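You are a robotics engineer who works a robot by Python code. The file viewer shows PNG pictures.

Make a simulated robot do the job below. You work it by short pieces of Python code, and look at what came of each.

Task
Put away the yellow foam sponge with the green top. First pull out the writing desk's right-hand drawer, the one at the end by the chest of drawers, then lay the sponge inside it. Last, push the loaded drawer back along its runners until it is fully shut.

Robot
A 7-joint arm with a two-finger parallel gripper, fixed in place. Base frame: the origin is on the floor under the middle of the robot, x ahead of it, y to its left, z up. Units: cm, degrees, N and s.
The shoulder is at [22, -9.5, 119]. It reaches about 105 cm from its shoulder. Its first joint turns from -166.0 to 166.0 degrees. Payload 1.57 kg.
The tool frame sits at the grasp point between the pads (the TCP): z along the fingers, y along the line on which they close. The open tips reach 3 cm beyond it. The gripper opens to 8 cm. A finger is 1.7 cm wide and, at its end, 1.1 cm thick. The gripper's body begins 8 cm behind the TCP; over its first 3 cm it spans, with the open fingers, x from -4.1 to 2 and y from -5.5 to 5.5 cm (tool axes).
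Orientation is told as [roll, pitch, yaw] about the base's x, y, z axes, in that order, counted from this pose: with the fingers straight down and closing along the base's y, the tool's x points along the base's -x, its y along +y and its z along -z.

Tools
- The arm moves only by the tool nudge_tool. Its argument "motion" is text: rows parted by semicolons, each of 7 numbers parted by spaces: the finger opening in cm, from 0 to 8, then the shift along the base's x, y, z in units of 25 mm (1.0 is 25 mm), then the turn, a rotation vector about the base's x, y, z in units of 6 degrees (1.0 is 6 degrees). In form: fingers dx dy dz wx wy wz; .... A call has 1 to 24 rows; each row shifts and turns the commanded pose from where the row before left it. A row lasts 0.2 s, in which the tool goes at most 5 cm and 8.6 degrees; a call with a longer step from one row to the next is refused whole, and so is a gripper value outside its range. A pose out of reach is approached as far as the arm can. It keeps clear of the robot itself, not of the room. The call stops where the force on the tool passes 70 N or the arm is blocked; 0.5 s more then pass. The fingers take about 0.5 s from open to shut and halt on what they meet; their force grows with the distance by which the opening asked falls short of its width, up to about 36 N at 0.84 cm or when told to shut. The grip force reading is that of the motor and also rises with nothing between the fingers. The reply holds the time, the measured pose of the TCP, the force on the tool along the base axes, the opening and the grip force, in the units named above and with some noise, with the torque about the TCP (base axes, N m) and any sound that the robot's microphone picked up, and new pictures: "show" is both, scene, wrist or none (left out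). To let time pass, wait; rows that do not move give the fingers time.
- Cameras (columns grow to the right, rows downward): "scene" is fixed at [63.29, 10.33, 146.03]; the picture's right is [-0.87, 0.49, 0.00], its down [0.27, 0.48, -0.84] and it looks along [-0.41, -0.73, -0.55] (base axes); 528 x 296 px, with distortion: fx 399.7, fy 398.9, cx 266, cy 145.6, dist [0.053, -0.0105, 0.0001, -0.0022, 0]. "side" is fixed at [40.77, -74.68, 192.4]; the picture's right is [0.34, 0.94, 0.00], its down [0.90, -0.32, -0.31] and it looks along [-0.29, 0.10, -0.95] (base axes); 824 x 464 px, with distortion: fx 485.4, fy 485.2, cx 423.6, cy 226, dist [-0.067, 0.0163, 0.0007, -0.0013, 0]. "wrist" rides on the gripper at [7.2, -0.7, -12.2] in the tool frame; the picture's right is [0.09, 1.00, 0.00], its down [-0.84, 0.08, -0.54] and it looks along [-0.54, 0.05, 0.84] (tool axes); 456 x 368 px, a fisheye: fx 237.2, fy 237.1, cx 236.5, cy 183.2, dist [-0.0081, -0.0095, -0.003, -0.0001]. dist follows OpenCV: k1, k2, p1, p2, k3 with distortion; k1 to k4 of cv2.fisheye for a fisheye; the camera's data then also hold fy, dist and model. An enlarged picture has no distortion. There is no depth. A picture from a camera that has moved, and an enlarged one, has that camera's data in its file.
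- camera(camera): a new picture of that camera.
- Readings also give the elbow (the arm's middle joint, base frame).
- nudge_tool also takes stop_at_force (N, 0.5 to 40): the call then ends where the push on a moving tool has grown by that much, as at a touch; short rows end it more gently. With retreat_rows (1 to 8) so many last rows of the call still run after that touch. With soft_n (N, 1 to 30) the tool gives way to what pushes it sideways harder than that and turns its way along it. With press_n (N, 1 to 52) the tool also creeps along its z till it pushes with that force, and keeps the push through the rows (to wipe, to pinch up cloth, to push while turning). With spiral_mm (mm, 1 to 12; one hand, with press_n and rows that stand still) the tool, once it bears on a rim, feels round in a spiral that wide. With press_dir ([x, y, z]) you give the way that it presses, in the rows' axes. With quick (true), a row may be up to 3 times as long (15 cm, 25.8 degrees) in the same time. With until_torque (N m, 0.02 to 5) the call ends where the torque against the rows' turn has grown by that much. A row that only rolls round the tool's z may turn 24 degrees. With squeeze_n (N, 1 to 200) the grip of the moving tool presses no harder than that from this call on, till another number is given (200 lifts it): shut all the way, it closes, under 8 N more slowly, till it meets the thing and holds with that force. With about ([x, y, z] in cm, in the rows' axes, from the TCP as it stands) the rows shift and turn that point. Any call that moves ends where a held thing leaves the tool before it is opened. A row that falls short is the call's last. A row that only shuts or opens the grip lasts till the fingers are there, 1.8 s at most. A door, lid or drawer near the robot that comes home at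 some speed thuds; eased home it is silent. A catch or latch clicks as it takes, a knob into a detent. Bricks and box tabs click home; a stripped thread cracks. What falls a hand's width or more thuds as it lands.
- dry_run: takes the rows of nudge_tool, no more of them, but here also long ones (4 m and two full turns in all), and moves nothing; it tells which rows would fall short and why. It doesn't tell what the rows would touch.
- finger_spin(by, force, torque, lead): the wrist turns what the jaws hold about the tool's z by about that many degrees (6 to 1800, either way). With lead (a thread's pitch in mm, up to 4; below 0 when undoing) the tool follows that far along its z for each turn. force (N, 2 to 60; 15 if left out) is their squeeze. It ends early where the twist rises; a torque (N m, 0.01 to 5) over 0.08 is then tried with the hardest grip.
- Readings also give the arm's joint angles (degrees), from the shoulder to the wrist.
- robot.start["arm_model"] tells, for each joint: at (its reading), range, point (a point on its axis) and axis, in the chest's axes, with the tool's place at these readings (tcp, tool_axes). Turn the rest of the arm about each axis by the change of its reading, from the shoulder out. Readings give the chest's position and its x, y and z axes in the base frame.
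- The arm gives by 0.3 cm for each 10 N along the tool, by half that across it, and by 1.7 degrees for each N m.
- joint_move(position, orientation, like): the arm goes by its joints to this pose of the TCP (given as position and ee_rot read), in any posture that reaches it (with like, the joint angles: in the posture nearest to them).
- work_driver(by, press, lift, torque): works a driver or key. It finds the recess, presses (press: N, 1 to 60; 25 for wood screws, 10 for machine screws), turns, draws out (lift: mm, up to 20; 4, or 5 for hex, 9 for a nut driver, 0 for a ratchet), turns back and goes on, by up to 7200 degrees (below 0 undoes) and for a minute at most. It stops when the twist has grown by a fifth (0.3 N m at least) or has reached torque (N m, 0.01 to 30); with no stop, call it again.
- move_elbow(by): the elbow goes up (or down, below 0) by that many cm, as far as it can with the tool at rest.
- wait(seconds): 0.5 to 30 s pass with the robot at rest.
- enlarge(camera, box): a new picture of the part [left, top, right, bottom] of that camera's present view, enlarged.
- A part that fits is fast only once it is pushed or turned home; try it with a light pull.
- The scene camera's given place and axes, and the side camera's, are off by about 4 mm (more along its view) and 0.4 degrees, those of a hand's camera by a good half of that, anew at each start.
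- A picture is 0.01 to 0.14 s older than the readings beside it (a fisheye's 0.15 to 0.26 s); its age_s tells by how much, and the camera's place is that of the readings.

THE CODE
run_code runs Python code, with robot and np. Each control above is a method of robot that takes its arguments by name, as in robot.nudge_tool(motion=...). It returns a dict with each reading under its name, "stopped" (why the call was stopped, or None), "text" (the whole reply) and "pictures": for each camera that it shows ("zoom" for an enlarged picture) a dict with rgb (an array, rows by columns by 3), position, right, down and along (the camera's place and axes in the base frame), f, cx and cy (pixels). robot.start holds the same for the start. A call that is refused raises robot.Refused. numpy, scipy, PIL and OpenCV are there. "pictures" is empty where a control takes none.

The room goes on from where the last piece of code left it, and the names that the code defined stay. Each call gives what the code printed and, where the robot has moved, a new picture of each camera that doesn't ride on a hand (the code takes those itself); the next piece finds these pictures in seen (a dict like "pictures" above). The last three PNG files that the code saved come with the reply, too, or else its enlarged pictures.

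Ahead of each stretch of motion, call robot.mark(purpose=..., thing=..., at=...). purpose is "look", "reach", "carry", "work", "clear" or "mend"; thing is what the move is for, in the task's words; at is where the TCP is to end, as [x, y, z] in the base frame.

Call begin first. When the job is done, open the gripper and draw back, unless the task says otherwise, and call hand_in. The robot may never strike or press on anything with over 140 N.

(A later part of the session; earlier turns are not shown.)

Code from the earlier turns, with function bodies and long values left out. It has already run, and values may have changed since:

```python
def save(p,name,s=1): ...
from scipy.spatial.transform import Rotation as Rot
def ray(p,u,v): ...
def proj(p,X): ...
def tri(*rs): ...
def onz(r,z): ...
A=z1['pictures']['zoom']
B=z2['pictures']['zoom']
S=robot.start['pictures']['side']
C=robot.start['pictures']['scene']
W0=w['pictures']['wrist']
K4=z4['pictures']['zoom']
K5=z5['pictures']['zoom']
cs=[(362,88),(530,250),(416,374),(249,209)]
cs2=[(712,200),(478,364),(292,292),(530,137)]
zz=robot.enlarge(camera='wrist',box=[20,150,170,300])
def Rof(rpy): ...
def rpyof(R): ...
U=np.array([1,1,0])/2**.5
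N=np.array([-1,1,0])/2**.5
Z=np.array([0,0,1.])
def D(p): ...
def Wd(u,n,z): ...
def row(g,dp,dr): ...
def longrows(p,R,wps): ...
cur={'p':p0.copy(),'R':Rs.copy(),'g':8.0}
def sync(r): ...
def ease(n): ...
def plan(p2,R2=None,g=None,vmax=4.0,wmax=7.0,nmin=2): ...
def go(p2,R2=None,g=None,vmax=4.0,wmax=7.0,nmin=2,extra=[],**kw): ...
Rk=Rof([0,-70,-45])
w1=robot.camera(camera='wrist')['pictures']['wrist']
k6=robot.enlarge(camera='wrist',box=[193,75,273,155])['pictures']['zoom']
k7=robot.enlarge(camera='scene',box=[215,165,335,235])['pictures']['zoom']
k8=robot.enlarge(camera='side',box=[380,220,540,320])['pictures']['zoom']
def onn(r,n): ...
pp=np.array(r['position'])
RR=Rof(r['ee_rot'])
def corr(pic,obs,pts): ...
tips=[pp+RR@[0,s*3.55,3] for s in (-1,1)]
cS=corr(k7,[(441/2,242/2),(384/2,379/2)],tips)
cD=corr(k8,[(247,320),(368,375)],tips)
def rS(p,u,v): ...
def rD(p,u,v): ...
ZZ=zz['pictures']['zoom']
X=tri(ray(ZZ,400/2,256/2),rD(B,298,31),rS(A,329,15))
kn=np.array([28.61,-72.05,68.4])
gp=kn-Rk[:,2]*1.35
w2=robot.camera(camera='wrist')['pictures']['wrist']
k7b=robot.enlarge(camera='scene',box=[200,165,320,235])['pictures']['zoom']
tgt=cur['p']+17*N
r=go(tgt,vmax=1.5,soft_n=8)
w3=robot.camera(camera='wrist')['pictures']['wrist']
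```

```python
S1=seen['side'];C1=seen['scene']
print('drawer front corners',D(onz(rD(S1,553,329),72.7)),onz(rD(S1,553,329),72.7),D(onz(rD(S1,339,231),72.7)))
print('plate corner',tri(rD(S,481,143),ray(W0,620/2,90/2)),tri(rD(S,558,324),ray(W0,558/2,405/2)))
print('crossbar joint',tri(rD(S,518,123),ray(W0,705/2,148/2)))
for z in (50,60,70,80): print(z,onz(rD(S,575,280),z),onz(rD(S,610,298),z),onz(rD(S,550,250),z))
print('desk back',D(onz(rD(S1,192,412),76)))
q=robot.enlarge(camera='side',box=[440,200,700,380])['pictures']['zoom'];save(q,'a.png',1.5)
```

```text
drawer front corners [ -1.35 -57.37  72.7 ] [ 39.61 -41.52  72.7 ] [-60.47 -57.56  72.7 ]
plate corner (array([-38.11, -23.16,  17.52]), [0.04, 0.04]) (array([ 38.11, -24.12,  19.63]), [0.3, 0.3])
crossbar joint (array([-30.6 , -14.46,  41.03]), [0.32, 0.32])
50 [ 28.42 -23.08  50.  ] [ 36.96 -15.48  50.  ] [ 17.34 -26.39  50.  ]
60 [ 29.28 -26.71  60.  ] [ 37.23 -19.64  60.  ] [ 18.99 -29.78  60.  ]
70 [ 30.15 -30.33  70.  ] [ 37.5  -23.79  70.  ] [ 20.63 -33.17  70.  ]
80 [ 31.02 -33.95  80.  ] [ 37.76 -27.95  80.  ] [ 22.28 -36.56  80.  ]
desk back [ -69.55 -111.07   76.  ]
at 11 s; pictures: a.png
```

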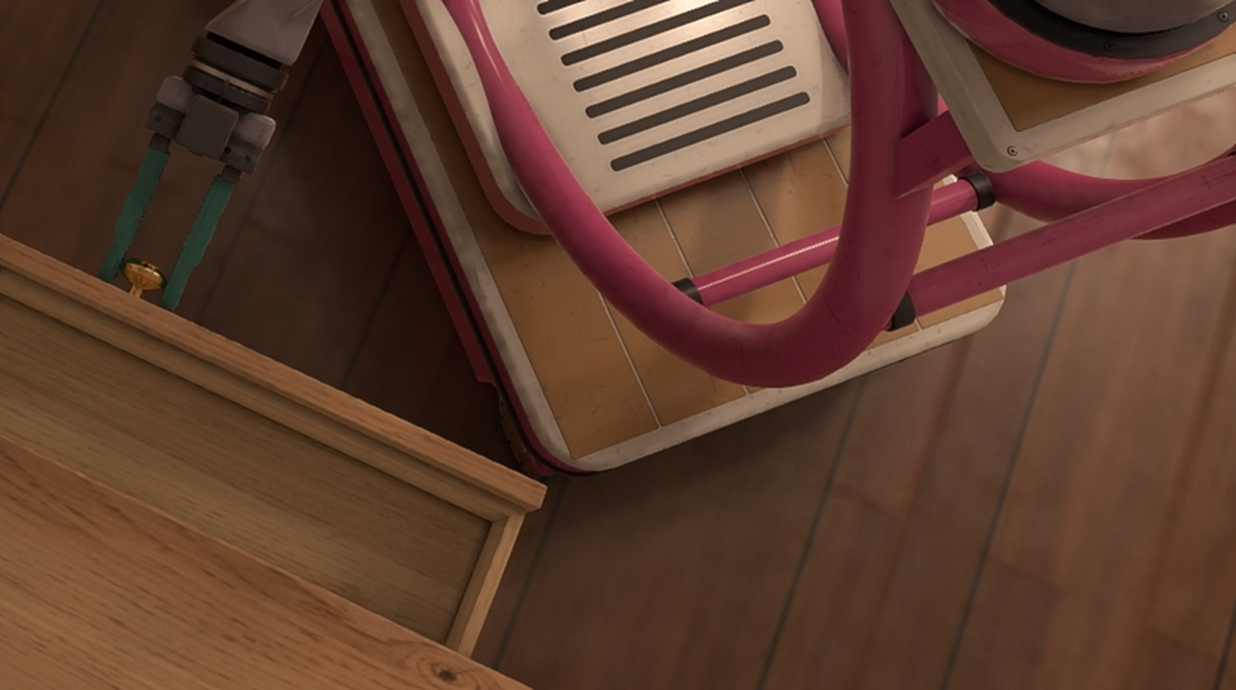

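```python
tgt=cur['p']+7*N-0.15*U
robot.mark(purpose='work',thing="the desk's right-hand drawer",at=list(tgt))
r=go(tgt,vmax=1.5,stop_at_force=14);sync(r)
w3=robot.camera(camera='wrist')['pictures']['wrist'];save(w3,'a.png',2)
q=robot.enlarge(camera='side',box=[290,190,590,390])['pictures']['zoom'];save(q,'b.png',1.5)
q2=robot.enlarge(camera='scene',box=[150,130,370,296])['pictures']['zoom'];save(q2,'c.png',2.5)
```

```text
t: 14.6
position: [11.03, -54.63, 68.86]
ee_rot: [-0.1, -70.1, -44.9]
wrist_force: [6.9, -11.1, 0.8]
wrist_torque: [0.02, -0.06, 0.01]
width: 3.41
gripper_force: 36.1
joint angles: [134.3, 89.6, 3.0, 102.2, -61.5, -80.2, 9.9]
elbow: [-8.37, -40.87, 114.98]
joints allow a turn about the tool's z of: [170.0, -260.0]
chest position: [21.97, -0.28, 118.93]
chest axes: [[1.0, 0.0, -0.0005], [0.0, 1.0, 0.0021], [0.0005, -0.0021, 1.0]]
desk coords [-30.83 -46.43  68.86]
at 15 s; pictures: scene, side, a.png, b.png, c.png
```

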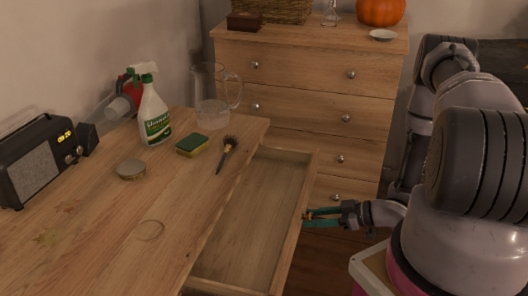

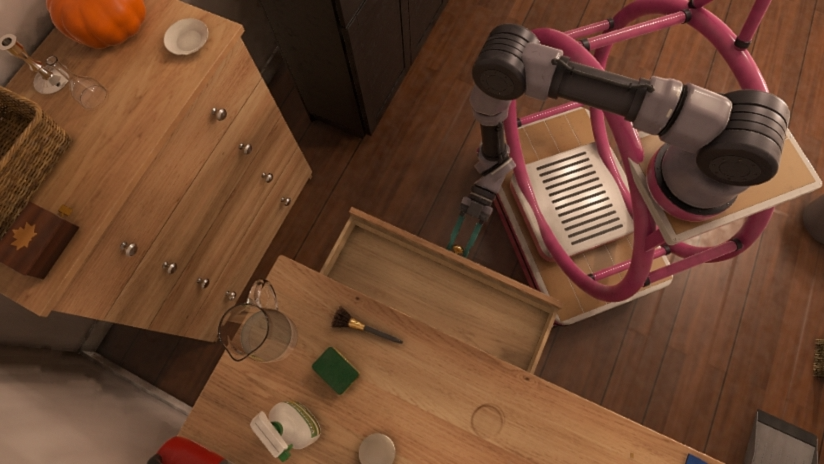

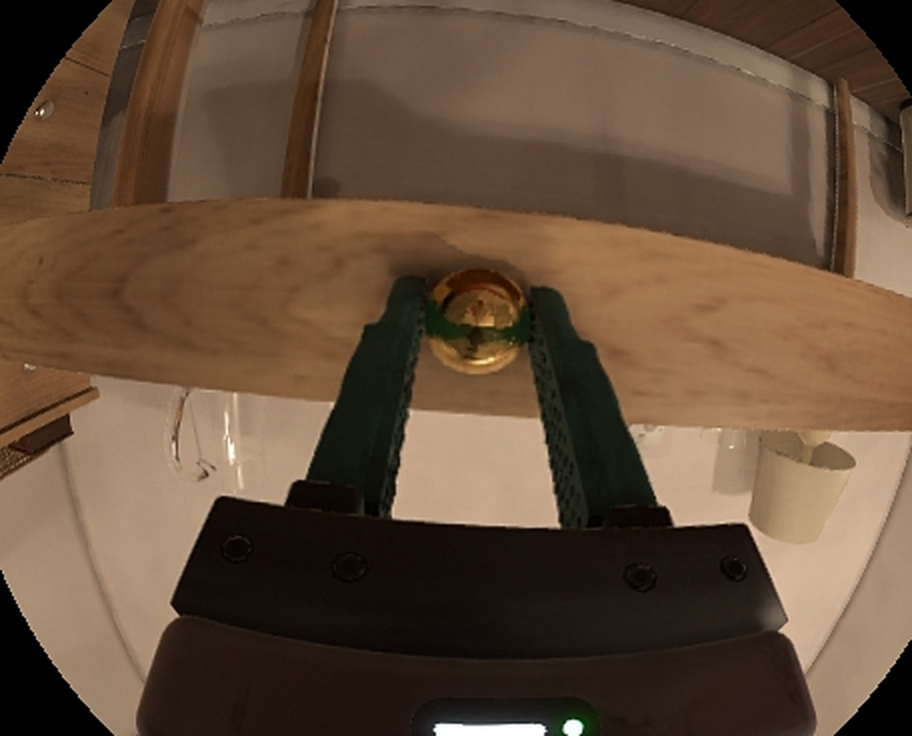

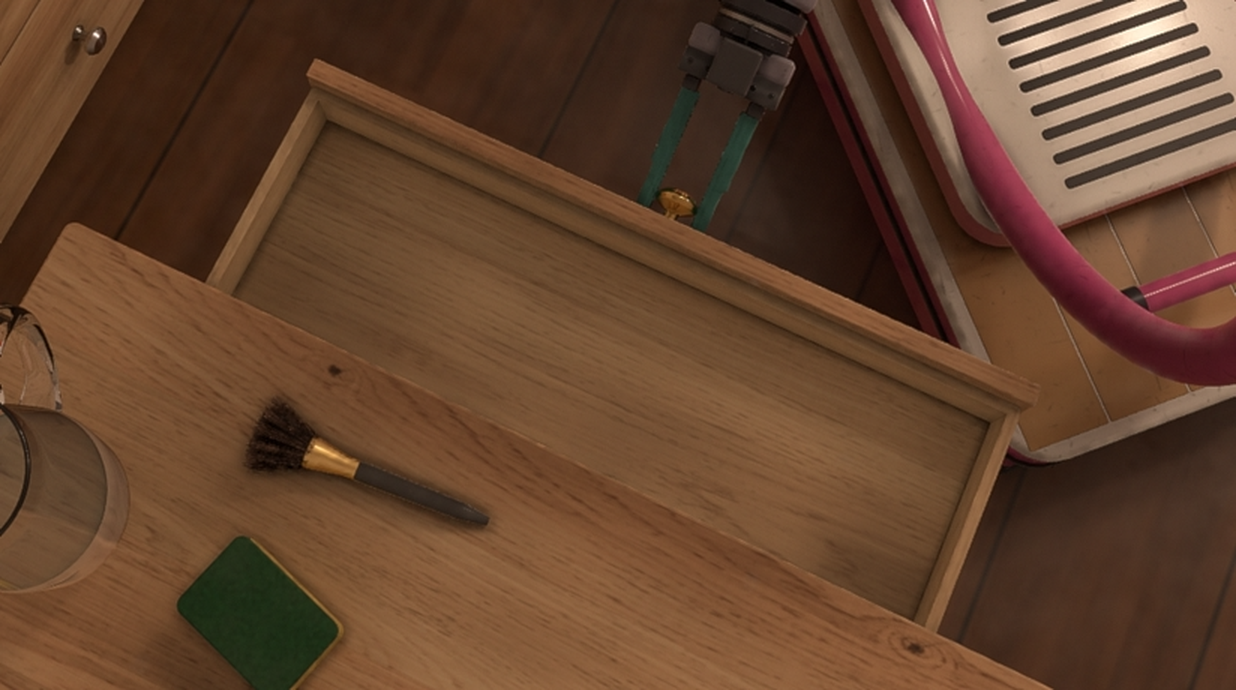

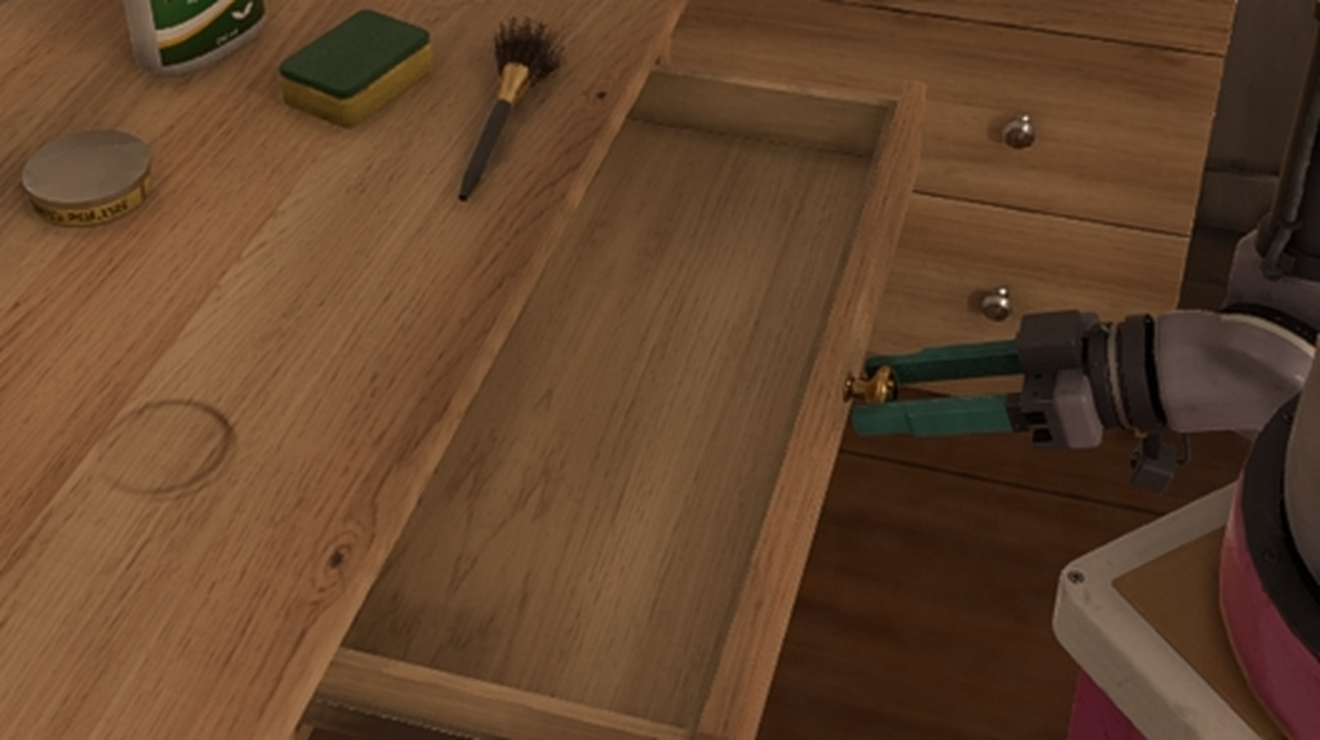

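```python
X=tri(rD(q,327/1.5,121/1.5),rS(q2,871/2.5,158/2.5));print('floor corner',X,D(X[0]))
X=tri(rD(q,315/1.5,60/1.5),rS(q2,925/2.5,83/2.5));print('front top corner',X,D(X[0]))
print('inner top',D(onz(rD(q,650/1.5,250/1.5),71.3)), 'floor right', D(onz(rD(q,990/1.5,422/1.5),65.5)))
print('jug rim',tri(rD(B,221,186),rS(C,520/2.5,167/2.5)),'jug base',onz(rD(B,278,195),76))
print('jug handle',tri(rD(B,258,80),rS(C,607/2.5,212/2.5)))
print('spray nozzle',tri(rD(B,300,440),rS(C,325/2.5,178/2.5)),'spray back',tri(rD(B,245,362),rS(C,385/2.5,155/2.5)))
print('spray base front',[onz(rS(K4,u/2,v/2),76) for u,v in [(10,322),(120,290),(220,235),(265,185)]])
sp=np.mean([[25.83,-92.7],[34.14,-88.13],[37.13,-93.78],[28.86,-98.33]],0);print(sp)
pk=cur['p'].copy()
for roll,pit in [(0,25),(0,30),(0,35),(-5,15),(-5,20),(-5,25),(-8,15),(-8,20),(-10,10),(-10,15),(-12,0),(-15,0)]:
    R=Rof([roll,pit,28.6]);tip=np.array([*sp,77.6]);tcp=tip-R[:,2]*2.0
    t=robot.dry_run(motion=longrows(pk,cur['R'],[(8,pk+4*N+2*Z,Rk),(8,pk+3*N+18*Z,Rof([0,-50,-35])),(8,tcp-R[:,2]*10,R),(8,tcp,R)]))['text']
    print(roll,pit,tcp.round(1),t[:130])
```

```text
floor corner (array([ -4.06, -79.48,  66.  ]), [0.48, 0.48]) [-59.07 -53.33  66.  ]
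front top corner (array([ -7.33, -78.5 ,  72.23]), [0.04, 0.04]) [-60.69 -50.32  72.23]
inner top [-31.01 -52.73  71.3 ] floor right [ -2.35 -52.52  65.5 ]
jug rim (array([  19.98, -105.12,   97.11]), [0.21, 0.21]) jug base [  18.91 -105.84   76.  ]
jug handle (array([   9.28, -101.18,   90.17]), [0.2, 0.2])
spray nozzle (array([  44.26, -102.26,  101.41]), [0.03, 0.03]) spray back (array([  36.58, -105.11,  101.78]), [0.08, 0.08])
spray base front [array([  43.03, -100.86,   76.  ]), array([  39.96, -100.98,   76.  ]), array([  36.71, -102.4 ,   76.  ]), array([  34.77, -104.36,   76.  ])]
[ 31.49  -93.235]
0 25 [ 32.2 -92.8  79.4] every row is in reach
0 30 [ 32.4 -92.8  79.3] every row is in reach
0 35 [ 32.5 -92.7  79.2] every row is in reach
-5 15 [ 31.9 -92.8  79.5] every row is in reach
-5 20 [ 32.  -92.8  79.5] every row is in reach
-5 25 [ 32.1 -92.7  79.4] every row is in reach
-8 15 [ 31.8 -92.7  79.5] every row is in reach
-8 20 [ 32.  -92.7  79.5] every row is in reach
-10 10 [ 31.6 -92.8  79.5] every row is in reach
-10 15 [ 31.8 -92.7  79.5] every row is in reach
-12 0 [ 31.3 -92.9  79.6] every row is in reach
-15 0 [ 31.2 -92.8  79.5] every row is in reach
at 15 s; pictures: scene, side
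```

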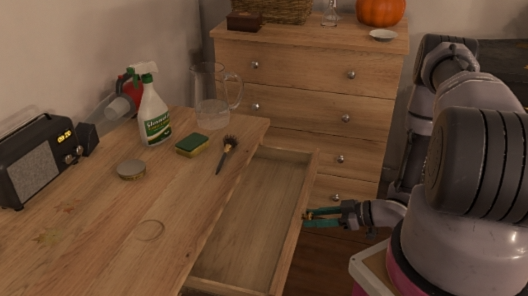

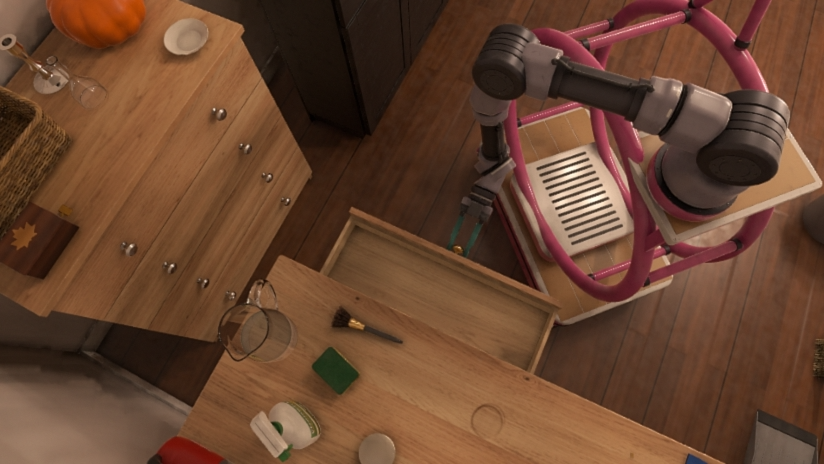

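```python
from scipy.interpolate import CubicSpline,PchipInterpolator
def curve(pts,R2,g,n,rs=None):
    P=np.array([cur['p']]+[np.array(x,float) for x in pts]);L=np.r_[0,np.cumsum(np.linalg.norm(np.diff(P,axis=0),axis=1))];L/=L[-1]
    c=CubicSpline(L,P,bc_type='natural');s=ease(n)
    fr=s if rs is None else PchipInterpolator(L,[0]+list(rs))(s)
    rv=Rot.from_matrix(R2@cur['R'].T).as_rotvec()
    Q=c(s);Rs_=[Rot.from_rotvec(rv*f).as_matrix()@cur['R'] for f in fr]
    gs=g if hasattr(g,'__len__') else [g]*n
    rows=[row(gs[i],Q[i+1]-Q[i],rv*(fr[i+1]-fr[i])) for i in range(n)]
    print('max step',np.linalg.norm(np.diff(Q,axis=0),axis=1).max().round(2),(np.degrees(np.linalg.norm(rv))*np.diff(fr).max()).round(2))
    return rows,Q,Rs_
def show(Q,Rs_):
    for p,R in zip(Q,Rs_): print(D(p),'tips',D(p+R@[0,4.5,3]),D(p+R@[0,-4.5,3]),'cam',D(p+R@[8.5,-.7,-12.2]))
Rsp=Rof([-4,25,28.6])
tipc=np.array([*sp,77.9])+Rsp[:,2]*0.9
gsp=tipc-Rsp[:,2]*3;print(tipc,gsp)
pre=gsp-Rsp[:,2]*7
rows,Q,RR_=curve([pk+2.3*N+7*Z,Wd(-32,-50,85),Wd(-36,-70,90.5),pre],Rsp,8,23,rs=[0.08,0.3,0.72,1])
show(Q,RR_)
print(robot.dry_run(motion="; ".join(rows+[row(8,gsp-pre,[0,0,0])]))['text'])
```

```text
[ 31.18691967 -93.4717505   77.08630994] [ 32.19718743 -92.68258216  79.79861014]
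max step 3.26 7.57
[-30.83 -46.43  68.86] tips [-26.33 -49.25  67.84] [-35.33 -49.25  67.84] cam [-31.53 -32.06  65.02]
[-30.8  -45.75  70.24] tips [-26.29 -48.5   69.12] [-35.29 -48.6   69.24] cam [-31.71 -31.33  66.64]
[-30.78 -45.    71.91] tips [-26.24 -47.66  70.64] [-35.23 -47.91  70.92] cam [-31.98 -30.53  68.66]
[-30.78 -44.37  73.84] tips [-26.22 -46.88  72.36] [-35.2  -47.34  72.87] cam [-32.37 -29.83  71.08]
[-30.83 -44.13  75.98] tips [-26.26 -46.45  74.26] [-35.2  -47.18  75.03] cam [-32.91 -29.54  73.87]
[-30.98 -44.6   78.28] tips [-26.42 -46.64  76.23] [-35.27 -47.77  77.37] cam [-33.7  -30.01  77.1 ]
[-31.24 -45.84  80.66] tips [-26.71 -47.48  78.2 ] [-35.42 -49.15  79.76] cam [-34.73 -31.37  80.75]
[-31.59 -47.75  82.99] tips [-27.17 -48.9   80.09] [-35.63 -51.23  82.08] cam [-35.86 -33.58  84.56]
[-32.03 -50.15  85.12] tips [-27.77 -50.79  81.85] [-35.93 -53.78  84.19] cam [-36.96 -36.45  88.2 ]
[-32.53 -52.82  86.92] tips [-28.49 -52.92  83.33] [-36.28 -56.6   85.94] cam [-37.98 -39.75  91.5 ]
[-33.09 -55.69  88.36] tips [-29.33 -55.22  84.5 ] [-36.68 -59.6   87.31] cam [-38.92 -43.44  94.48]
[-33.69 -58.7   89.43] tips [-30.27 -57.65  85.37] [-37.11 -62.73  88.27] cam [-39.74 -47.44  97.05]
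[-34.32 -61.8   90.13] tips [-31.28 -60.18  85.96] [-37.58 -65.93  88.86] cam [-40.42 -51.65  99.15]
[-34.96 -64.93  90.51] tips [-32.33 -62.79  86.3 ] [-38.07 -69.13  89.1 ] cam [-40.95 -55.96 100.76]
[-35.6  -68.04  90.59] tips [-33.36 -65.43  86.4 ] [-38.57 -72.28  89.04] cam [-41.35 -60.23 101.88]
[-36.21 -71.05  90.41] tips [-34.36 -68.05  86.31] [-39.08 -75.32  88.74] cam [-41.64 -64.34 102.54]
[-36.8  -73.93  90.04] tips [-35.3  -70.6   86.06] [-39.57 -78.22  88.24] cam [-41.85 -68.27 102.85]
[-37.36 -76.66  89.53] tips [-36.19 -73.04  85.69] [-40.04 -80.95  87.61] cam [-41.98 -71.97 102.89]
[-37.88 -79.22  88.94] tips [-37.02 -75.36  85.25] [-40.49 -83.5   86.9 ] cam [-42.06 -75.42 102.71]
[-38.36 -81.59  88.3 ] tips [-37.77 -77.53  84.78] [-40.91 -85.85  86.16] cam [-42.11 -78.59 102.39]
[-38.8  -83.74  87.67] tips [-38.44 -79.53  84.3 ] [-41.3  -87.99  85.44] cam [-42.14 -81.43 101.99]
[-39.19 -85.66  87.08] tips [-39.03 -81.32  83.86] [-41.65 -89.88  84.77] cam [-42.16 -83.93 101.57]
[-39.52 -87.31  86.56] tips [-39.53 -82.88  83.46] [-41.96 -91.51  84.19] cam [-42.18 -86.06 101.16]
[-39.8  -88.67  86.13] tips [-39.93 -84.17  83.13] [-42.21 -92.86  83.7 ] cam [-42.19 -87.8  100.79]
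every row is in reach
at 15 s; pictures: scene, side
```

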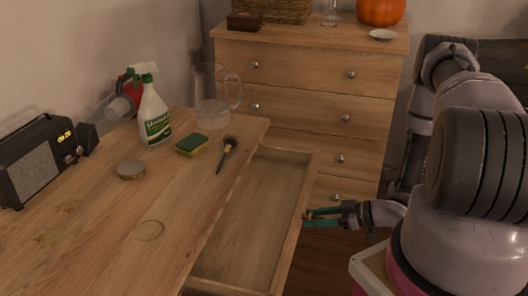

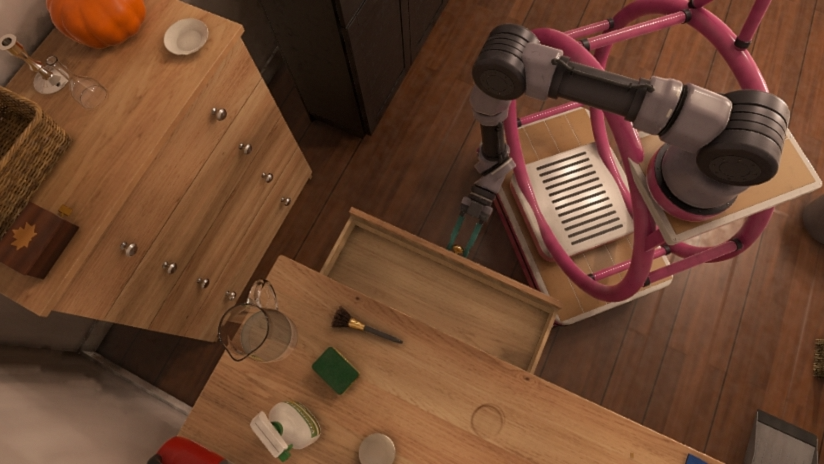

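```python
robot.mark(purpose='clear',thing="the desk's right-hand drawer knob",at=list(pk))
r=robot.nudge_tool(motion=row(5.5,[0,0,0],[0,0,0]));print(r['position'],r['width'],r['wrist_force'])
robot.mark(purpose='reach',thing="the yellow foam sponge with the green top",at=list(pre))
r=robot.nudge_tool(motion="; ".join(rows));print(r['text']);print(pre)
sync(r);cur['g']=8
w4=robot.camera(camera='wrist')['pictures']['wrist'];save(w4,'a.png',2)
q3=robot.enlarge(camera='scene',box=[110,40,330,180])['pictures']['zoom'];save(q3,'b.png',2.5)
```

```text
[10.95, -54.59, 68.93] 5.54 [0.5, -0.2, 0.9]
t: 21.0
position: [34.19, -90.2, 86.08]
ee_rot: [-3.6, 25.2, 28.5]
wrist_force: [1.0, -0.3, 0.6]
wrist_torque: [-0.02, 0.01, -0.03]
width: 7.98
gripper_force: 0.2
joint angles: [57.1, 85.8, -53.5, 47.6, -126.6, -59.8, 81.5]
elbow: [43.04, -47.86, 119.88]
joints allow a turn about the tool's z of: [90.0, -260.0]
chest position: [22.04, -0.34, 118.96]
chest axes: [[1.0, 0.0001, -0.0008], [-0.0001, 1.0, 0.0022], [0.0008, -0.0022, 1.0]]
[ 34.55447887 -90.84118935  86.12731061]
at 21 s; pictures: scene, side, a.png, b.png
```

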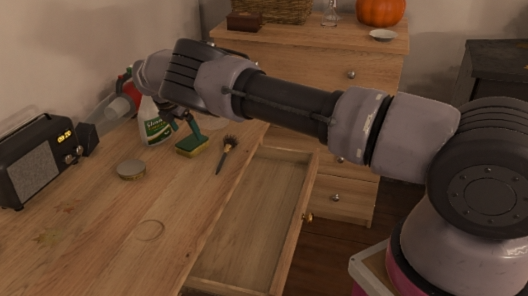

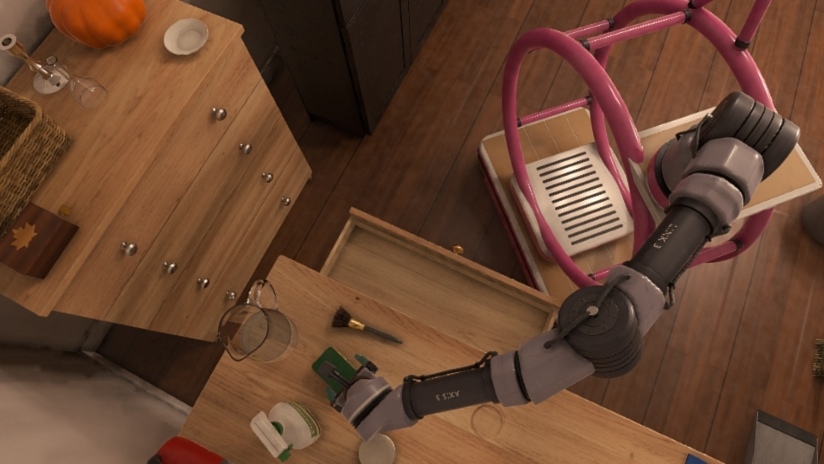

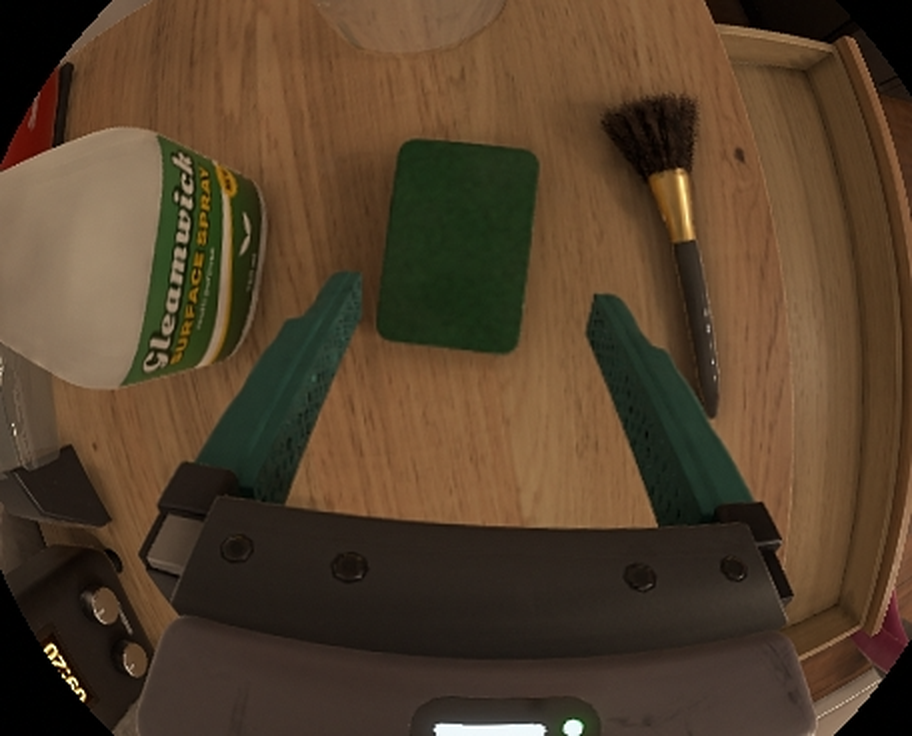

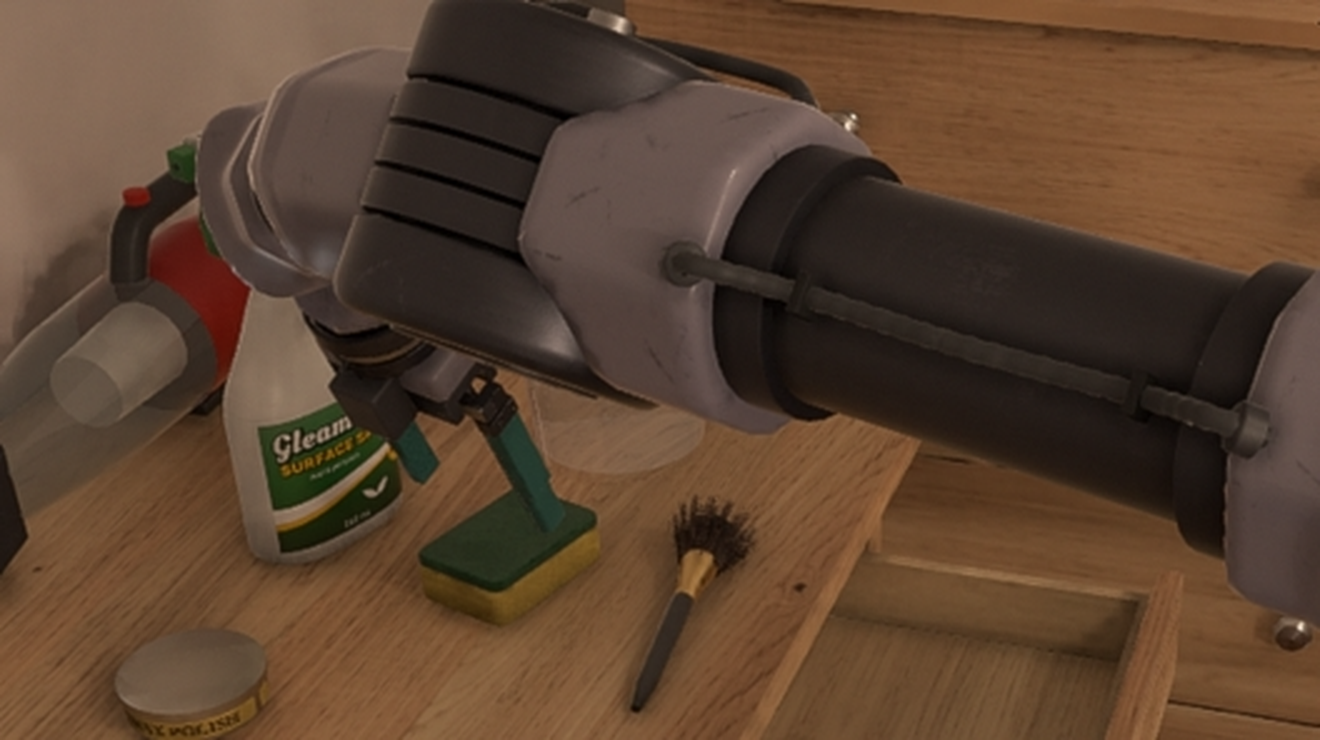

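```python
cw=[(541,150),(517,355),(374,339),(400,137)]
P=[onz(ray(w4,u/2,v/2),79.1) for u,v in cw];print(P,np.mean(P,0))
for c,c2,c3 in zip(cs,cs2,cw): print(tri(rD(K5,*c),rS(K4,c2[0]/2,c2[1]/2),ray(w4,c3[0]/2,c3[1]/2)))
print('knot',tri(rS(A,292,68),rD(B,451,117),ray(w4,740/2,155/2)))
X=tri(rS(q2,871/2.5,158/2.5),ray(w4,806/2,70/2),rD(q,327/1.5,121/1.5));print('floor',X,D(X[0]))
```

```text
[array([ 25.62, -92.71,  79.1 ]), array([ 34.  , -88.23,  79.1 ]), array([ 37.1 , -93.94,  79.1 ]), array([ 28.74, -98.41,  79.1 ])] [ 31.365  -93.3225  79.1   ]
(array([ 25.77, -92.7 ,  79.14]), [0.11, 0.04, 0.13])
(array([ 34.09, -88.2 ,  79.09]), [0.12, 0.03, 0.09])
(array([ 37.12, -93.87,  79.05]), [0.08, 0.03, 0.08])
(array([ 28.81, -98.39,  79.  ]), [0.09, 0.02, 0.1])
knot (array([ 16.99, -83.84,  76.06]), [0.12, 0.07, 0.13])
floor (array([ -3.97, -79.31,  66.39]), [0.61, 0.24, 0.39]) [-58.89 -53.27  66.39]
at 21 s; pictures: none, as the robot has not moved
```

```python
gsp2=gsp+[-0.08,-0.05,0.05]
robot.mark(purpose='reach',thing="the yellow foam sponge with the green top",at=list(gsp2))
r=go(gsp2,Rsp,8,vmax=1.5,extra=[row(0,[0,0,0],[0,0,0])],squeeze_n=8);cur['g']=0
w5=robot.camera(camera='wrist')['pictures']['wrist'];save(w5,'a.png',2)
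q3=robot.enlarge(camera='scene',box=[140,105,250,170])['pictures']['zoom'];save(q3,'b.png',2)
```

```text
t: 25.4
position: [32.1, -92.98, 79.74]
ee_rot: [-4.1, 24.9, 28.8]
wrist_force: [0.4, 0.0, 1.5]
wrist_torque: [0.0, -0.01, 0.01]
width: 5.11
gripper_force: 5.0
joint angles: [65.4, 95.2, -54.6, 29.9, -125.9, -63.4, 87.8]
elbow: [36.98, -50.16, 112.81]
joints allow a turn about the tool's z of: [80.0, -270.0]
chest position: [22.03, -0.35, 118.97]
chest axes: [[1.0, 0.0, -0.0008], [0.0, 1.0, 0.0022], [0.0008, -0.0022, 1.0]]
desk coords [-43.05 -88.44  79.74]
at 25 s; pictures: scene, side, a.png, b.png
```

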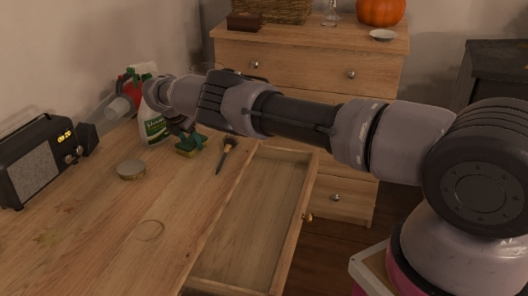

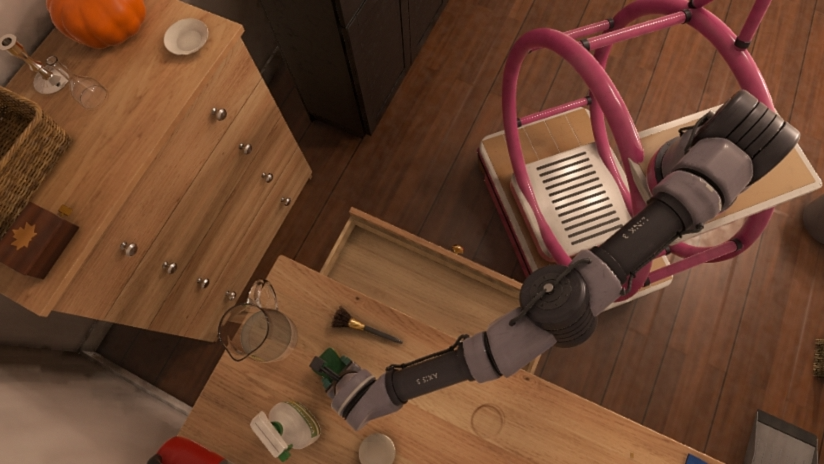

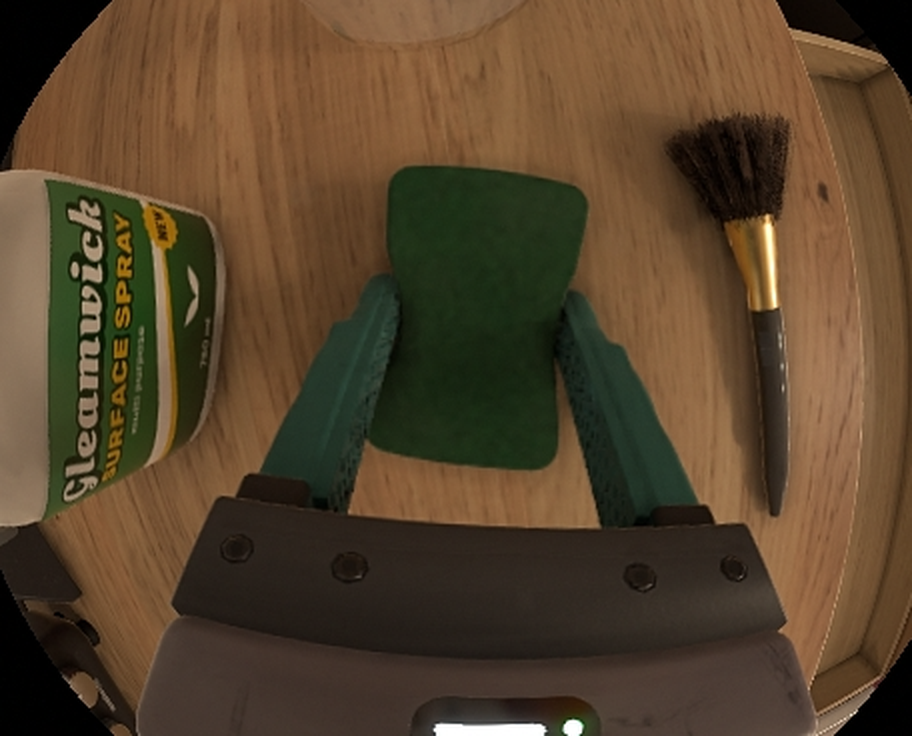

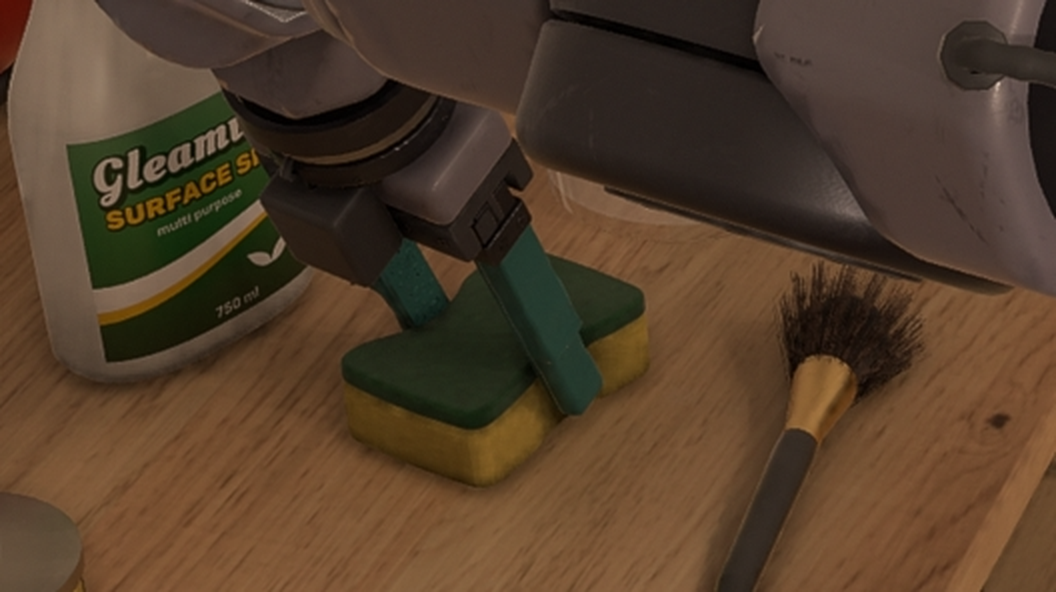

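```python
def uz(r1,r2):
    (o1,d1),(o2,d2)=r1,r2
    t=np.linalg.solve([[d1@U,-d2@U],[d1[2],-d2[2]]],[(o2-o1)@U,(o2-o1)[2]]);return D(o1+t[0]*d1)
print('floor',uz(rS(q2,750/2.5,138/2.5),rD(q,281/1.5,207/1.5)))
Rpl=Rof([-3,25,45])
above=Wd(-35,-61.2,72.0)
cur['p']=np.array(r['position'])
rows,Q,RR_=curve([cur['p']+[0,1.2,5],Wd(-39,-76,88.5),Wd(-35.6,-63,84),Wd(-35,-61.2,78),above],Rpl,0,20,rs=[0.03,0.5,0.95,1,1])
show(Q,RR_)
t=robot.dry_run(motion="; ".join(rows))['text'];print(t)
if t.startswith('every'):
    robot.mark(purpose='carry',thing="the yellow foam sponge with the green top",at=list(above))
    r=robot.nudge_tool(motion="; ".join(rows),squeeze_n=6);print(r['text']);sync(r);print(D(r['position']))
    w6=robot.camera(camera='wrist')['pictures']['wrist'];save(w6,'a.png',2)
    q3=robot.enlarge(camera='scene',box=[180,140,340,250])['pictures']['zoom'];save(q3,'b.png',2)
```

```text
floor [-59.34 -63.38  65.57]
max step 3.23 1.9
[-43.05 -88.44  79.74] tips [-43.18 -83.94  76.74] [-45.46 -92.63  77.31] cam [-45.44 -87.58  94.41]
[-42.86 -88.37  81.08] tips [-42.99 -83.87  78.08] [-45.26 -92.56  78.65] cam [-45.25 -87.51  95.75]
[-42.61 -88.2   82.67] tips [-42.75 -83.7   79.68] [-45.01 -92.39  80.24] cam [-45.   -87.35  97.34]
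[-42.29 -87.77  84.35] tips [-42.45 -83.27  81.35] [-44.67 -91.97  81.92] cam [-44.69 -86.93  99.01]
[-41.88 -86.83  85.86] tips [-42.08 -82.33  82.86] [-44.23 -91.05  83.43] cam [-44.29 -86.01 100.52]
[-41.37 -85.24  87.05] tips [-41.65 -80.74  84.06] [-43.63 -89.5   84.61] cam [-43.79 -84.49 101.72]
[-40.76 -83.04  87.87] tips [-41.17 -78.55  84.89] [-42.9  -87.36  85.43] cam [-43.21 -82.38 102.54]
[-40.07 -80.34  88.34] tips [-40.63 -75.85  85.37] [-42.07 -84.72  85.89] cam [-42.54 -79.78 103.01]
[-39.32 -77.3   88.5 ] tips [-40.02 -72.83  85.53] [-41.18 -81.74  86.04] cam [-41.81 -76.86 103.17]
[-38.55 -74.17  88.45] tips [-39.37 -69.71  85.49] [-40.28 -78.65  85.98] cam [-41.05 -73.81 103.12]
[-37.78 -71.12  88.18] tips [-38.74 -66.69  85.23] [-39.38 -75.66  85.71] cam [-40.3  -70.87 102.85]
[-37.06 -68.32  87.6 ] tips [-38.14 -63.92  84.66] [-38.53 -72.9   85.12] cam [-39.59 -68.17 102.27]
[-36.42 -65.9   86.62] tips [-37.61 -61.52  83.68] [-37.77 -70.51  84.13] cam [-38.95 -65.83 101.29]
[-35.88 -63.96  85.19] tips [-37.15 -59.6   82.25] [-37.15 -68.59  82.69] cam [-38.42 -63.95  99.85]
[-35.47 -62.58  83.27] tips [-36.79 -58.23  80.34] [-36.69 -67.22  80.78] cam [-38.01 -62.6   97.94]
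[-35.19 -61.73  81.03] tips [-36.54 -57.39  78.1 ] [-36.38 -66.38  78.53] cam [-37.73 -61.78  95.69]
[-35.03 -61.28  78.74] tips [-36.4  -56.95  75.81] [-36.2  -65.93  76.24] cam [-37.57 -61.34  93.4 ]
[-34.97 -61.11  76.64] tips [-36.33 -56.77  73.71] [-36.13 -65.76  74.14] cam [-37.5  -61.17  91.31]
[-34.96 -61.09  74.8 ] tips [-36.32 -56.76  71.88] [-36.13 -65.74  72.3 ] cam [-37.5  -61.15  89.47]
[-34.98 -61.14  73.25] tips [-36.34 -56.8   70.32] [-36.14 -65.79  70.75] cam [-37.52 -61.2   87.92]
[-35.  -61.2  72. ] tips [-36.37 -56.86  69.07] [-36.17 -65.85  69.5 ] cam [-37.54 -61.26  86.67]
every row is in reach
t: 29.8
position: [18.5, -67.98, 72.19]
ee_rot: [-3.5, 24.9, 44.8]
wrist_force: [-0.3, 0.1, -0.7]
wrist_torque: [0.02, 0.03, 0.03]
width: 5.12
gripper_force: 4.3
joint angles: [81.4, 69.8, -7.3, 103.8, -143.0, 18.1, 4.9]
elbow: [27.69, -51.26, 130.25]
joints allow a turn about the tool's z of: [260.0, -200.0]
chest position: [22.02, -0.32, 118.97]
chest axes: [[1.0, 0.0, -0.0006], [0.0, 1.0, 0.002], [0.0006, -0.002, 1.0]]
[-34.99 -61.15  72.19]
at 30 s; pictures: scene, side, a.png, b.png
```

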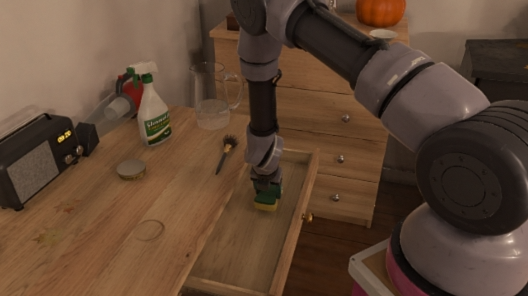

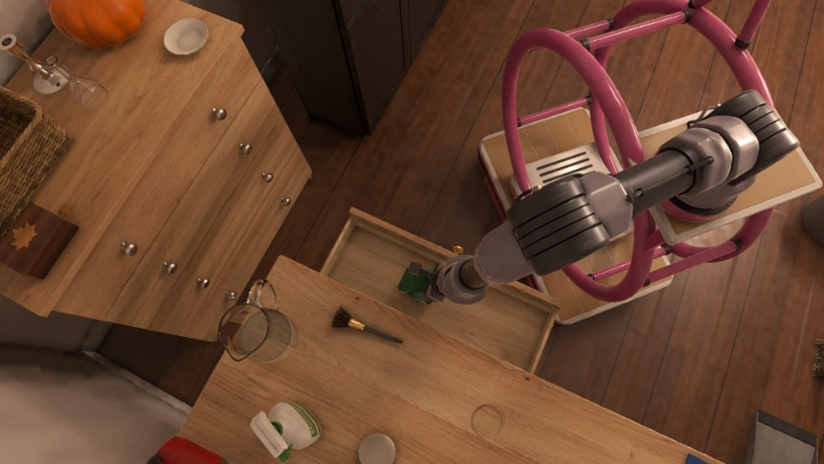

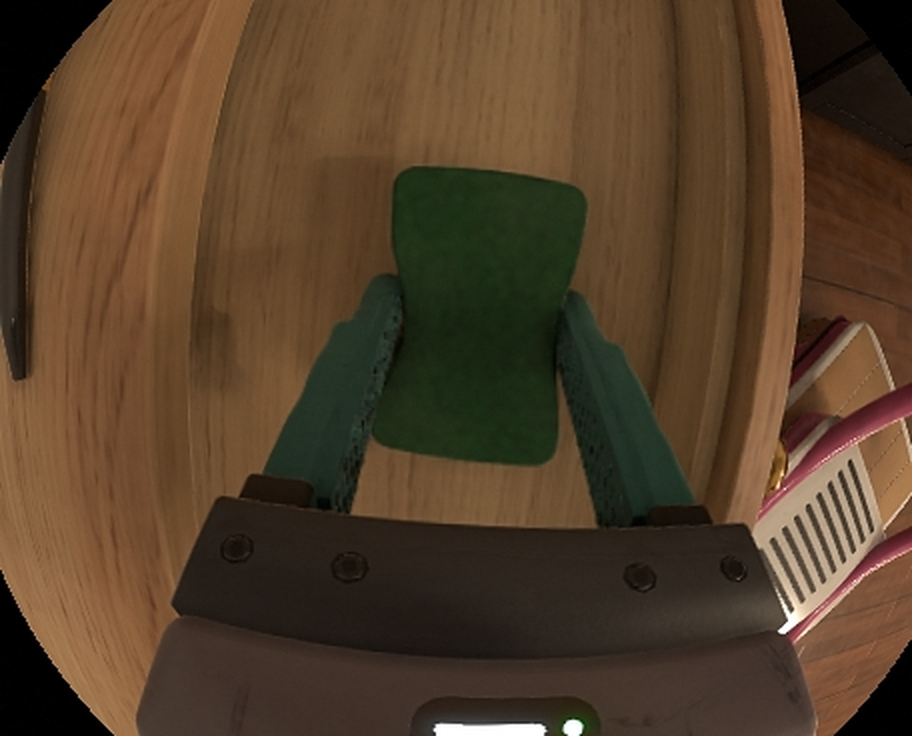

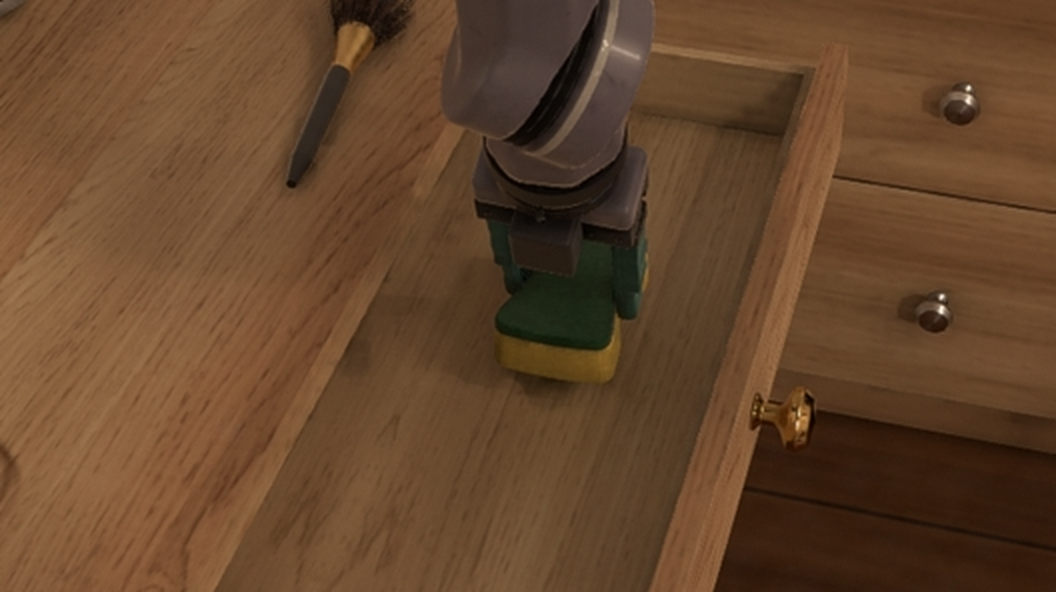

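```python
pl=Wd(-35,-61.2,69.3)
robot.mark(purpose='carry',thing="the yellow foam sponge with the green top",at=list(pl))
r=go(pl,vmax=0.5,stop_at_force=3)
w7=robot.camera(camera='wrist')['pictures']['wrist'];save(w7,'a.png',2)
q3=robot.enlarge(camera='scene',box=[225,175,325,235])['pictures']['zoom'];save(q3,'b.png',2)
```

```text
t: 32.2
position: [18.52, -67.93, 69.51]
ee_rot: [-3.6, 24.8, 44.8]
wrist_force: [-0.2, 0.1, 1.8]
wrist_torque: [-0.03, -0.02, 0.0]
width: 5.12
gripper_force: 4.8
joint angles: [82.2, 73.1, -6.3, 101.3, -143.8, 19.5, 4.7]
elbow: [27.26, -51.88, 127.58]
joints allow a turn about the tool's z of: [260.0, -200.0]
chest position: [22.02, -0.31, 118.97]
chest axes: [[1.0, 0.0, -0.0006], [0.0, 1.0, 0.0019], [0.0006, -0.0019, 1.0]]
stopped in row 8: the force on the tool changed by as much as was asked; the commanded pose now lies on the row's line, as far along as the tool got
desk coords [-34.94 -61.13  69.51]
at 32 s; pictures: scene, side, a.png, b.png
```

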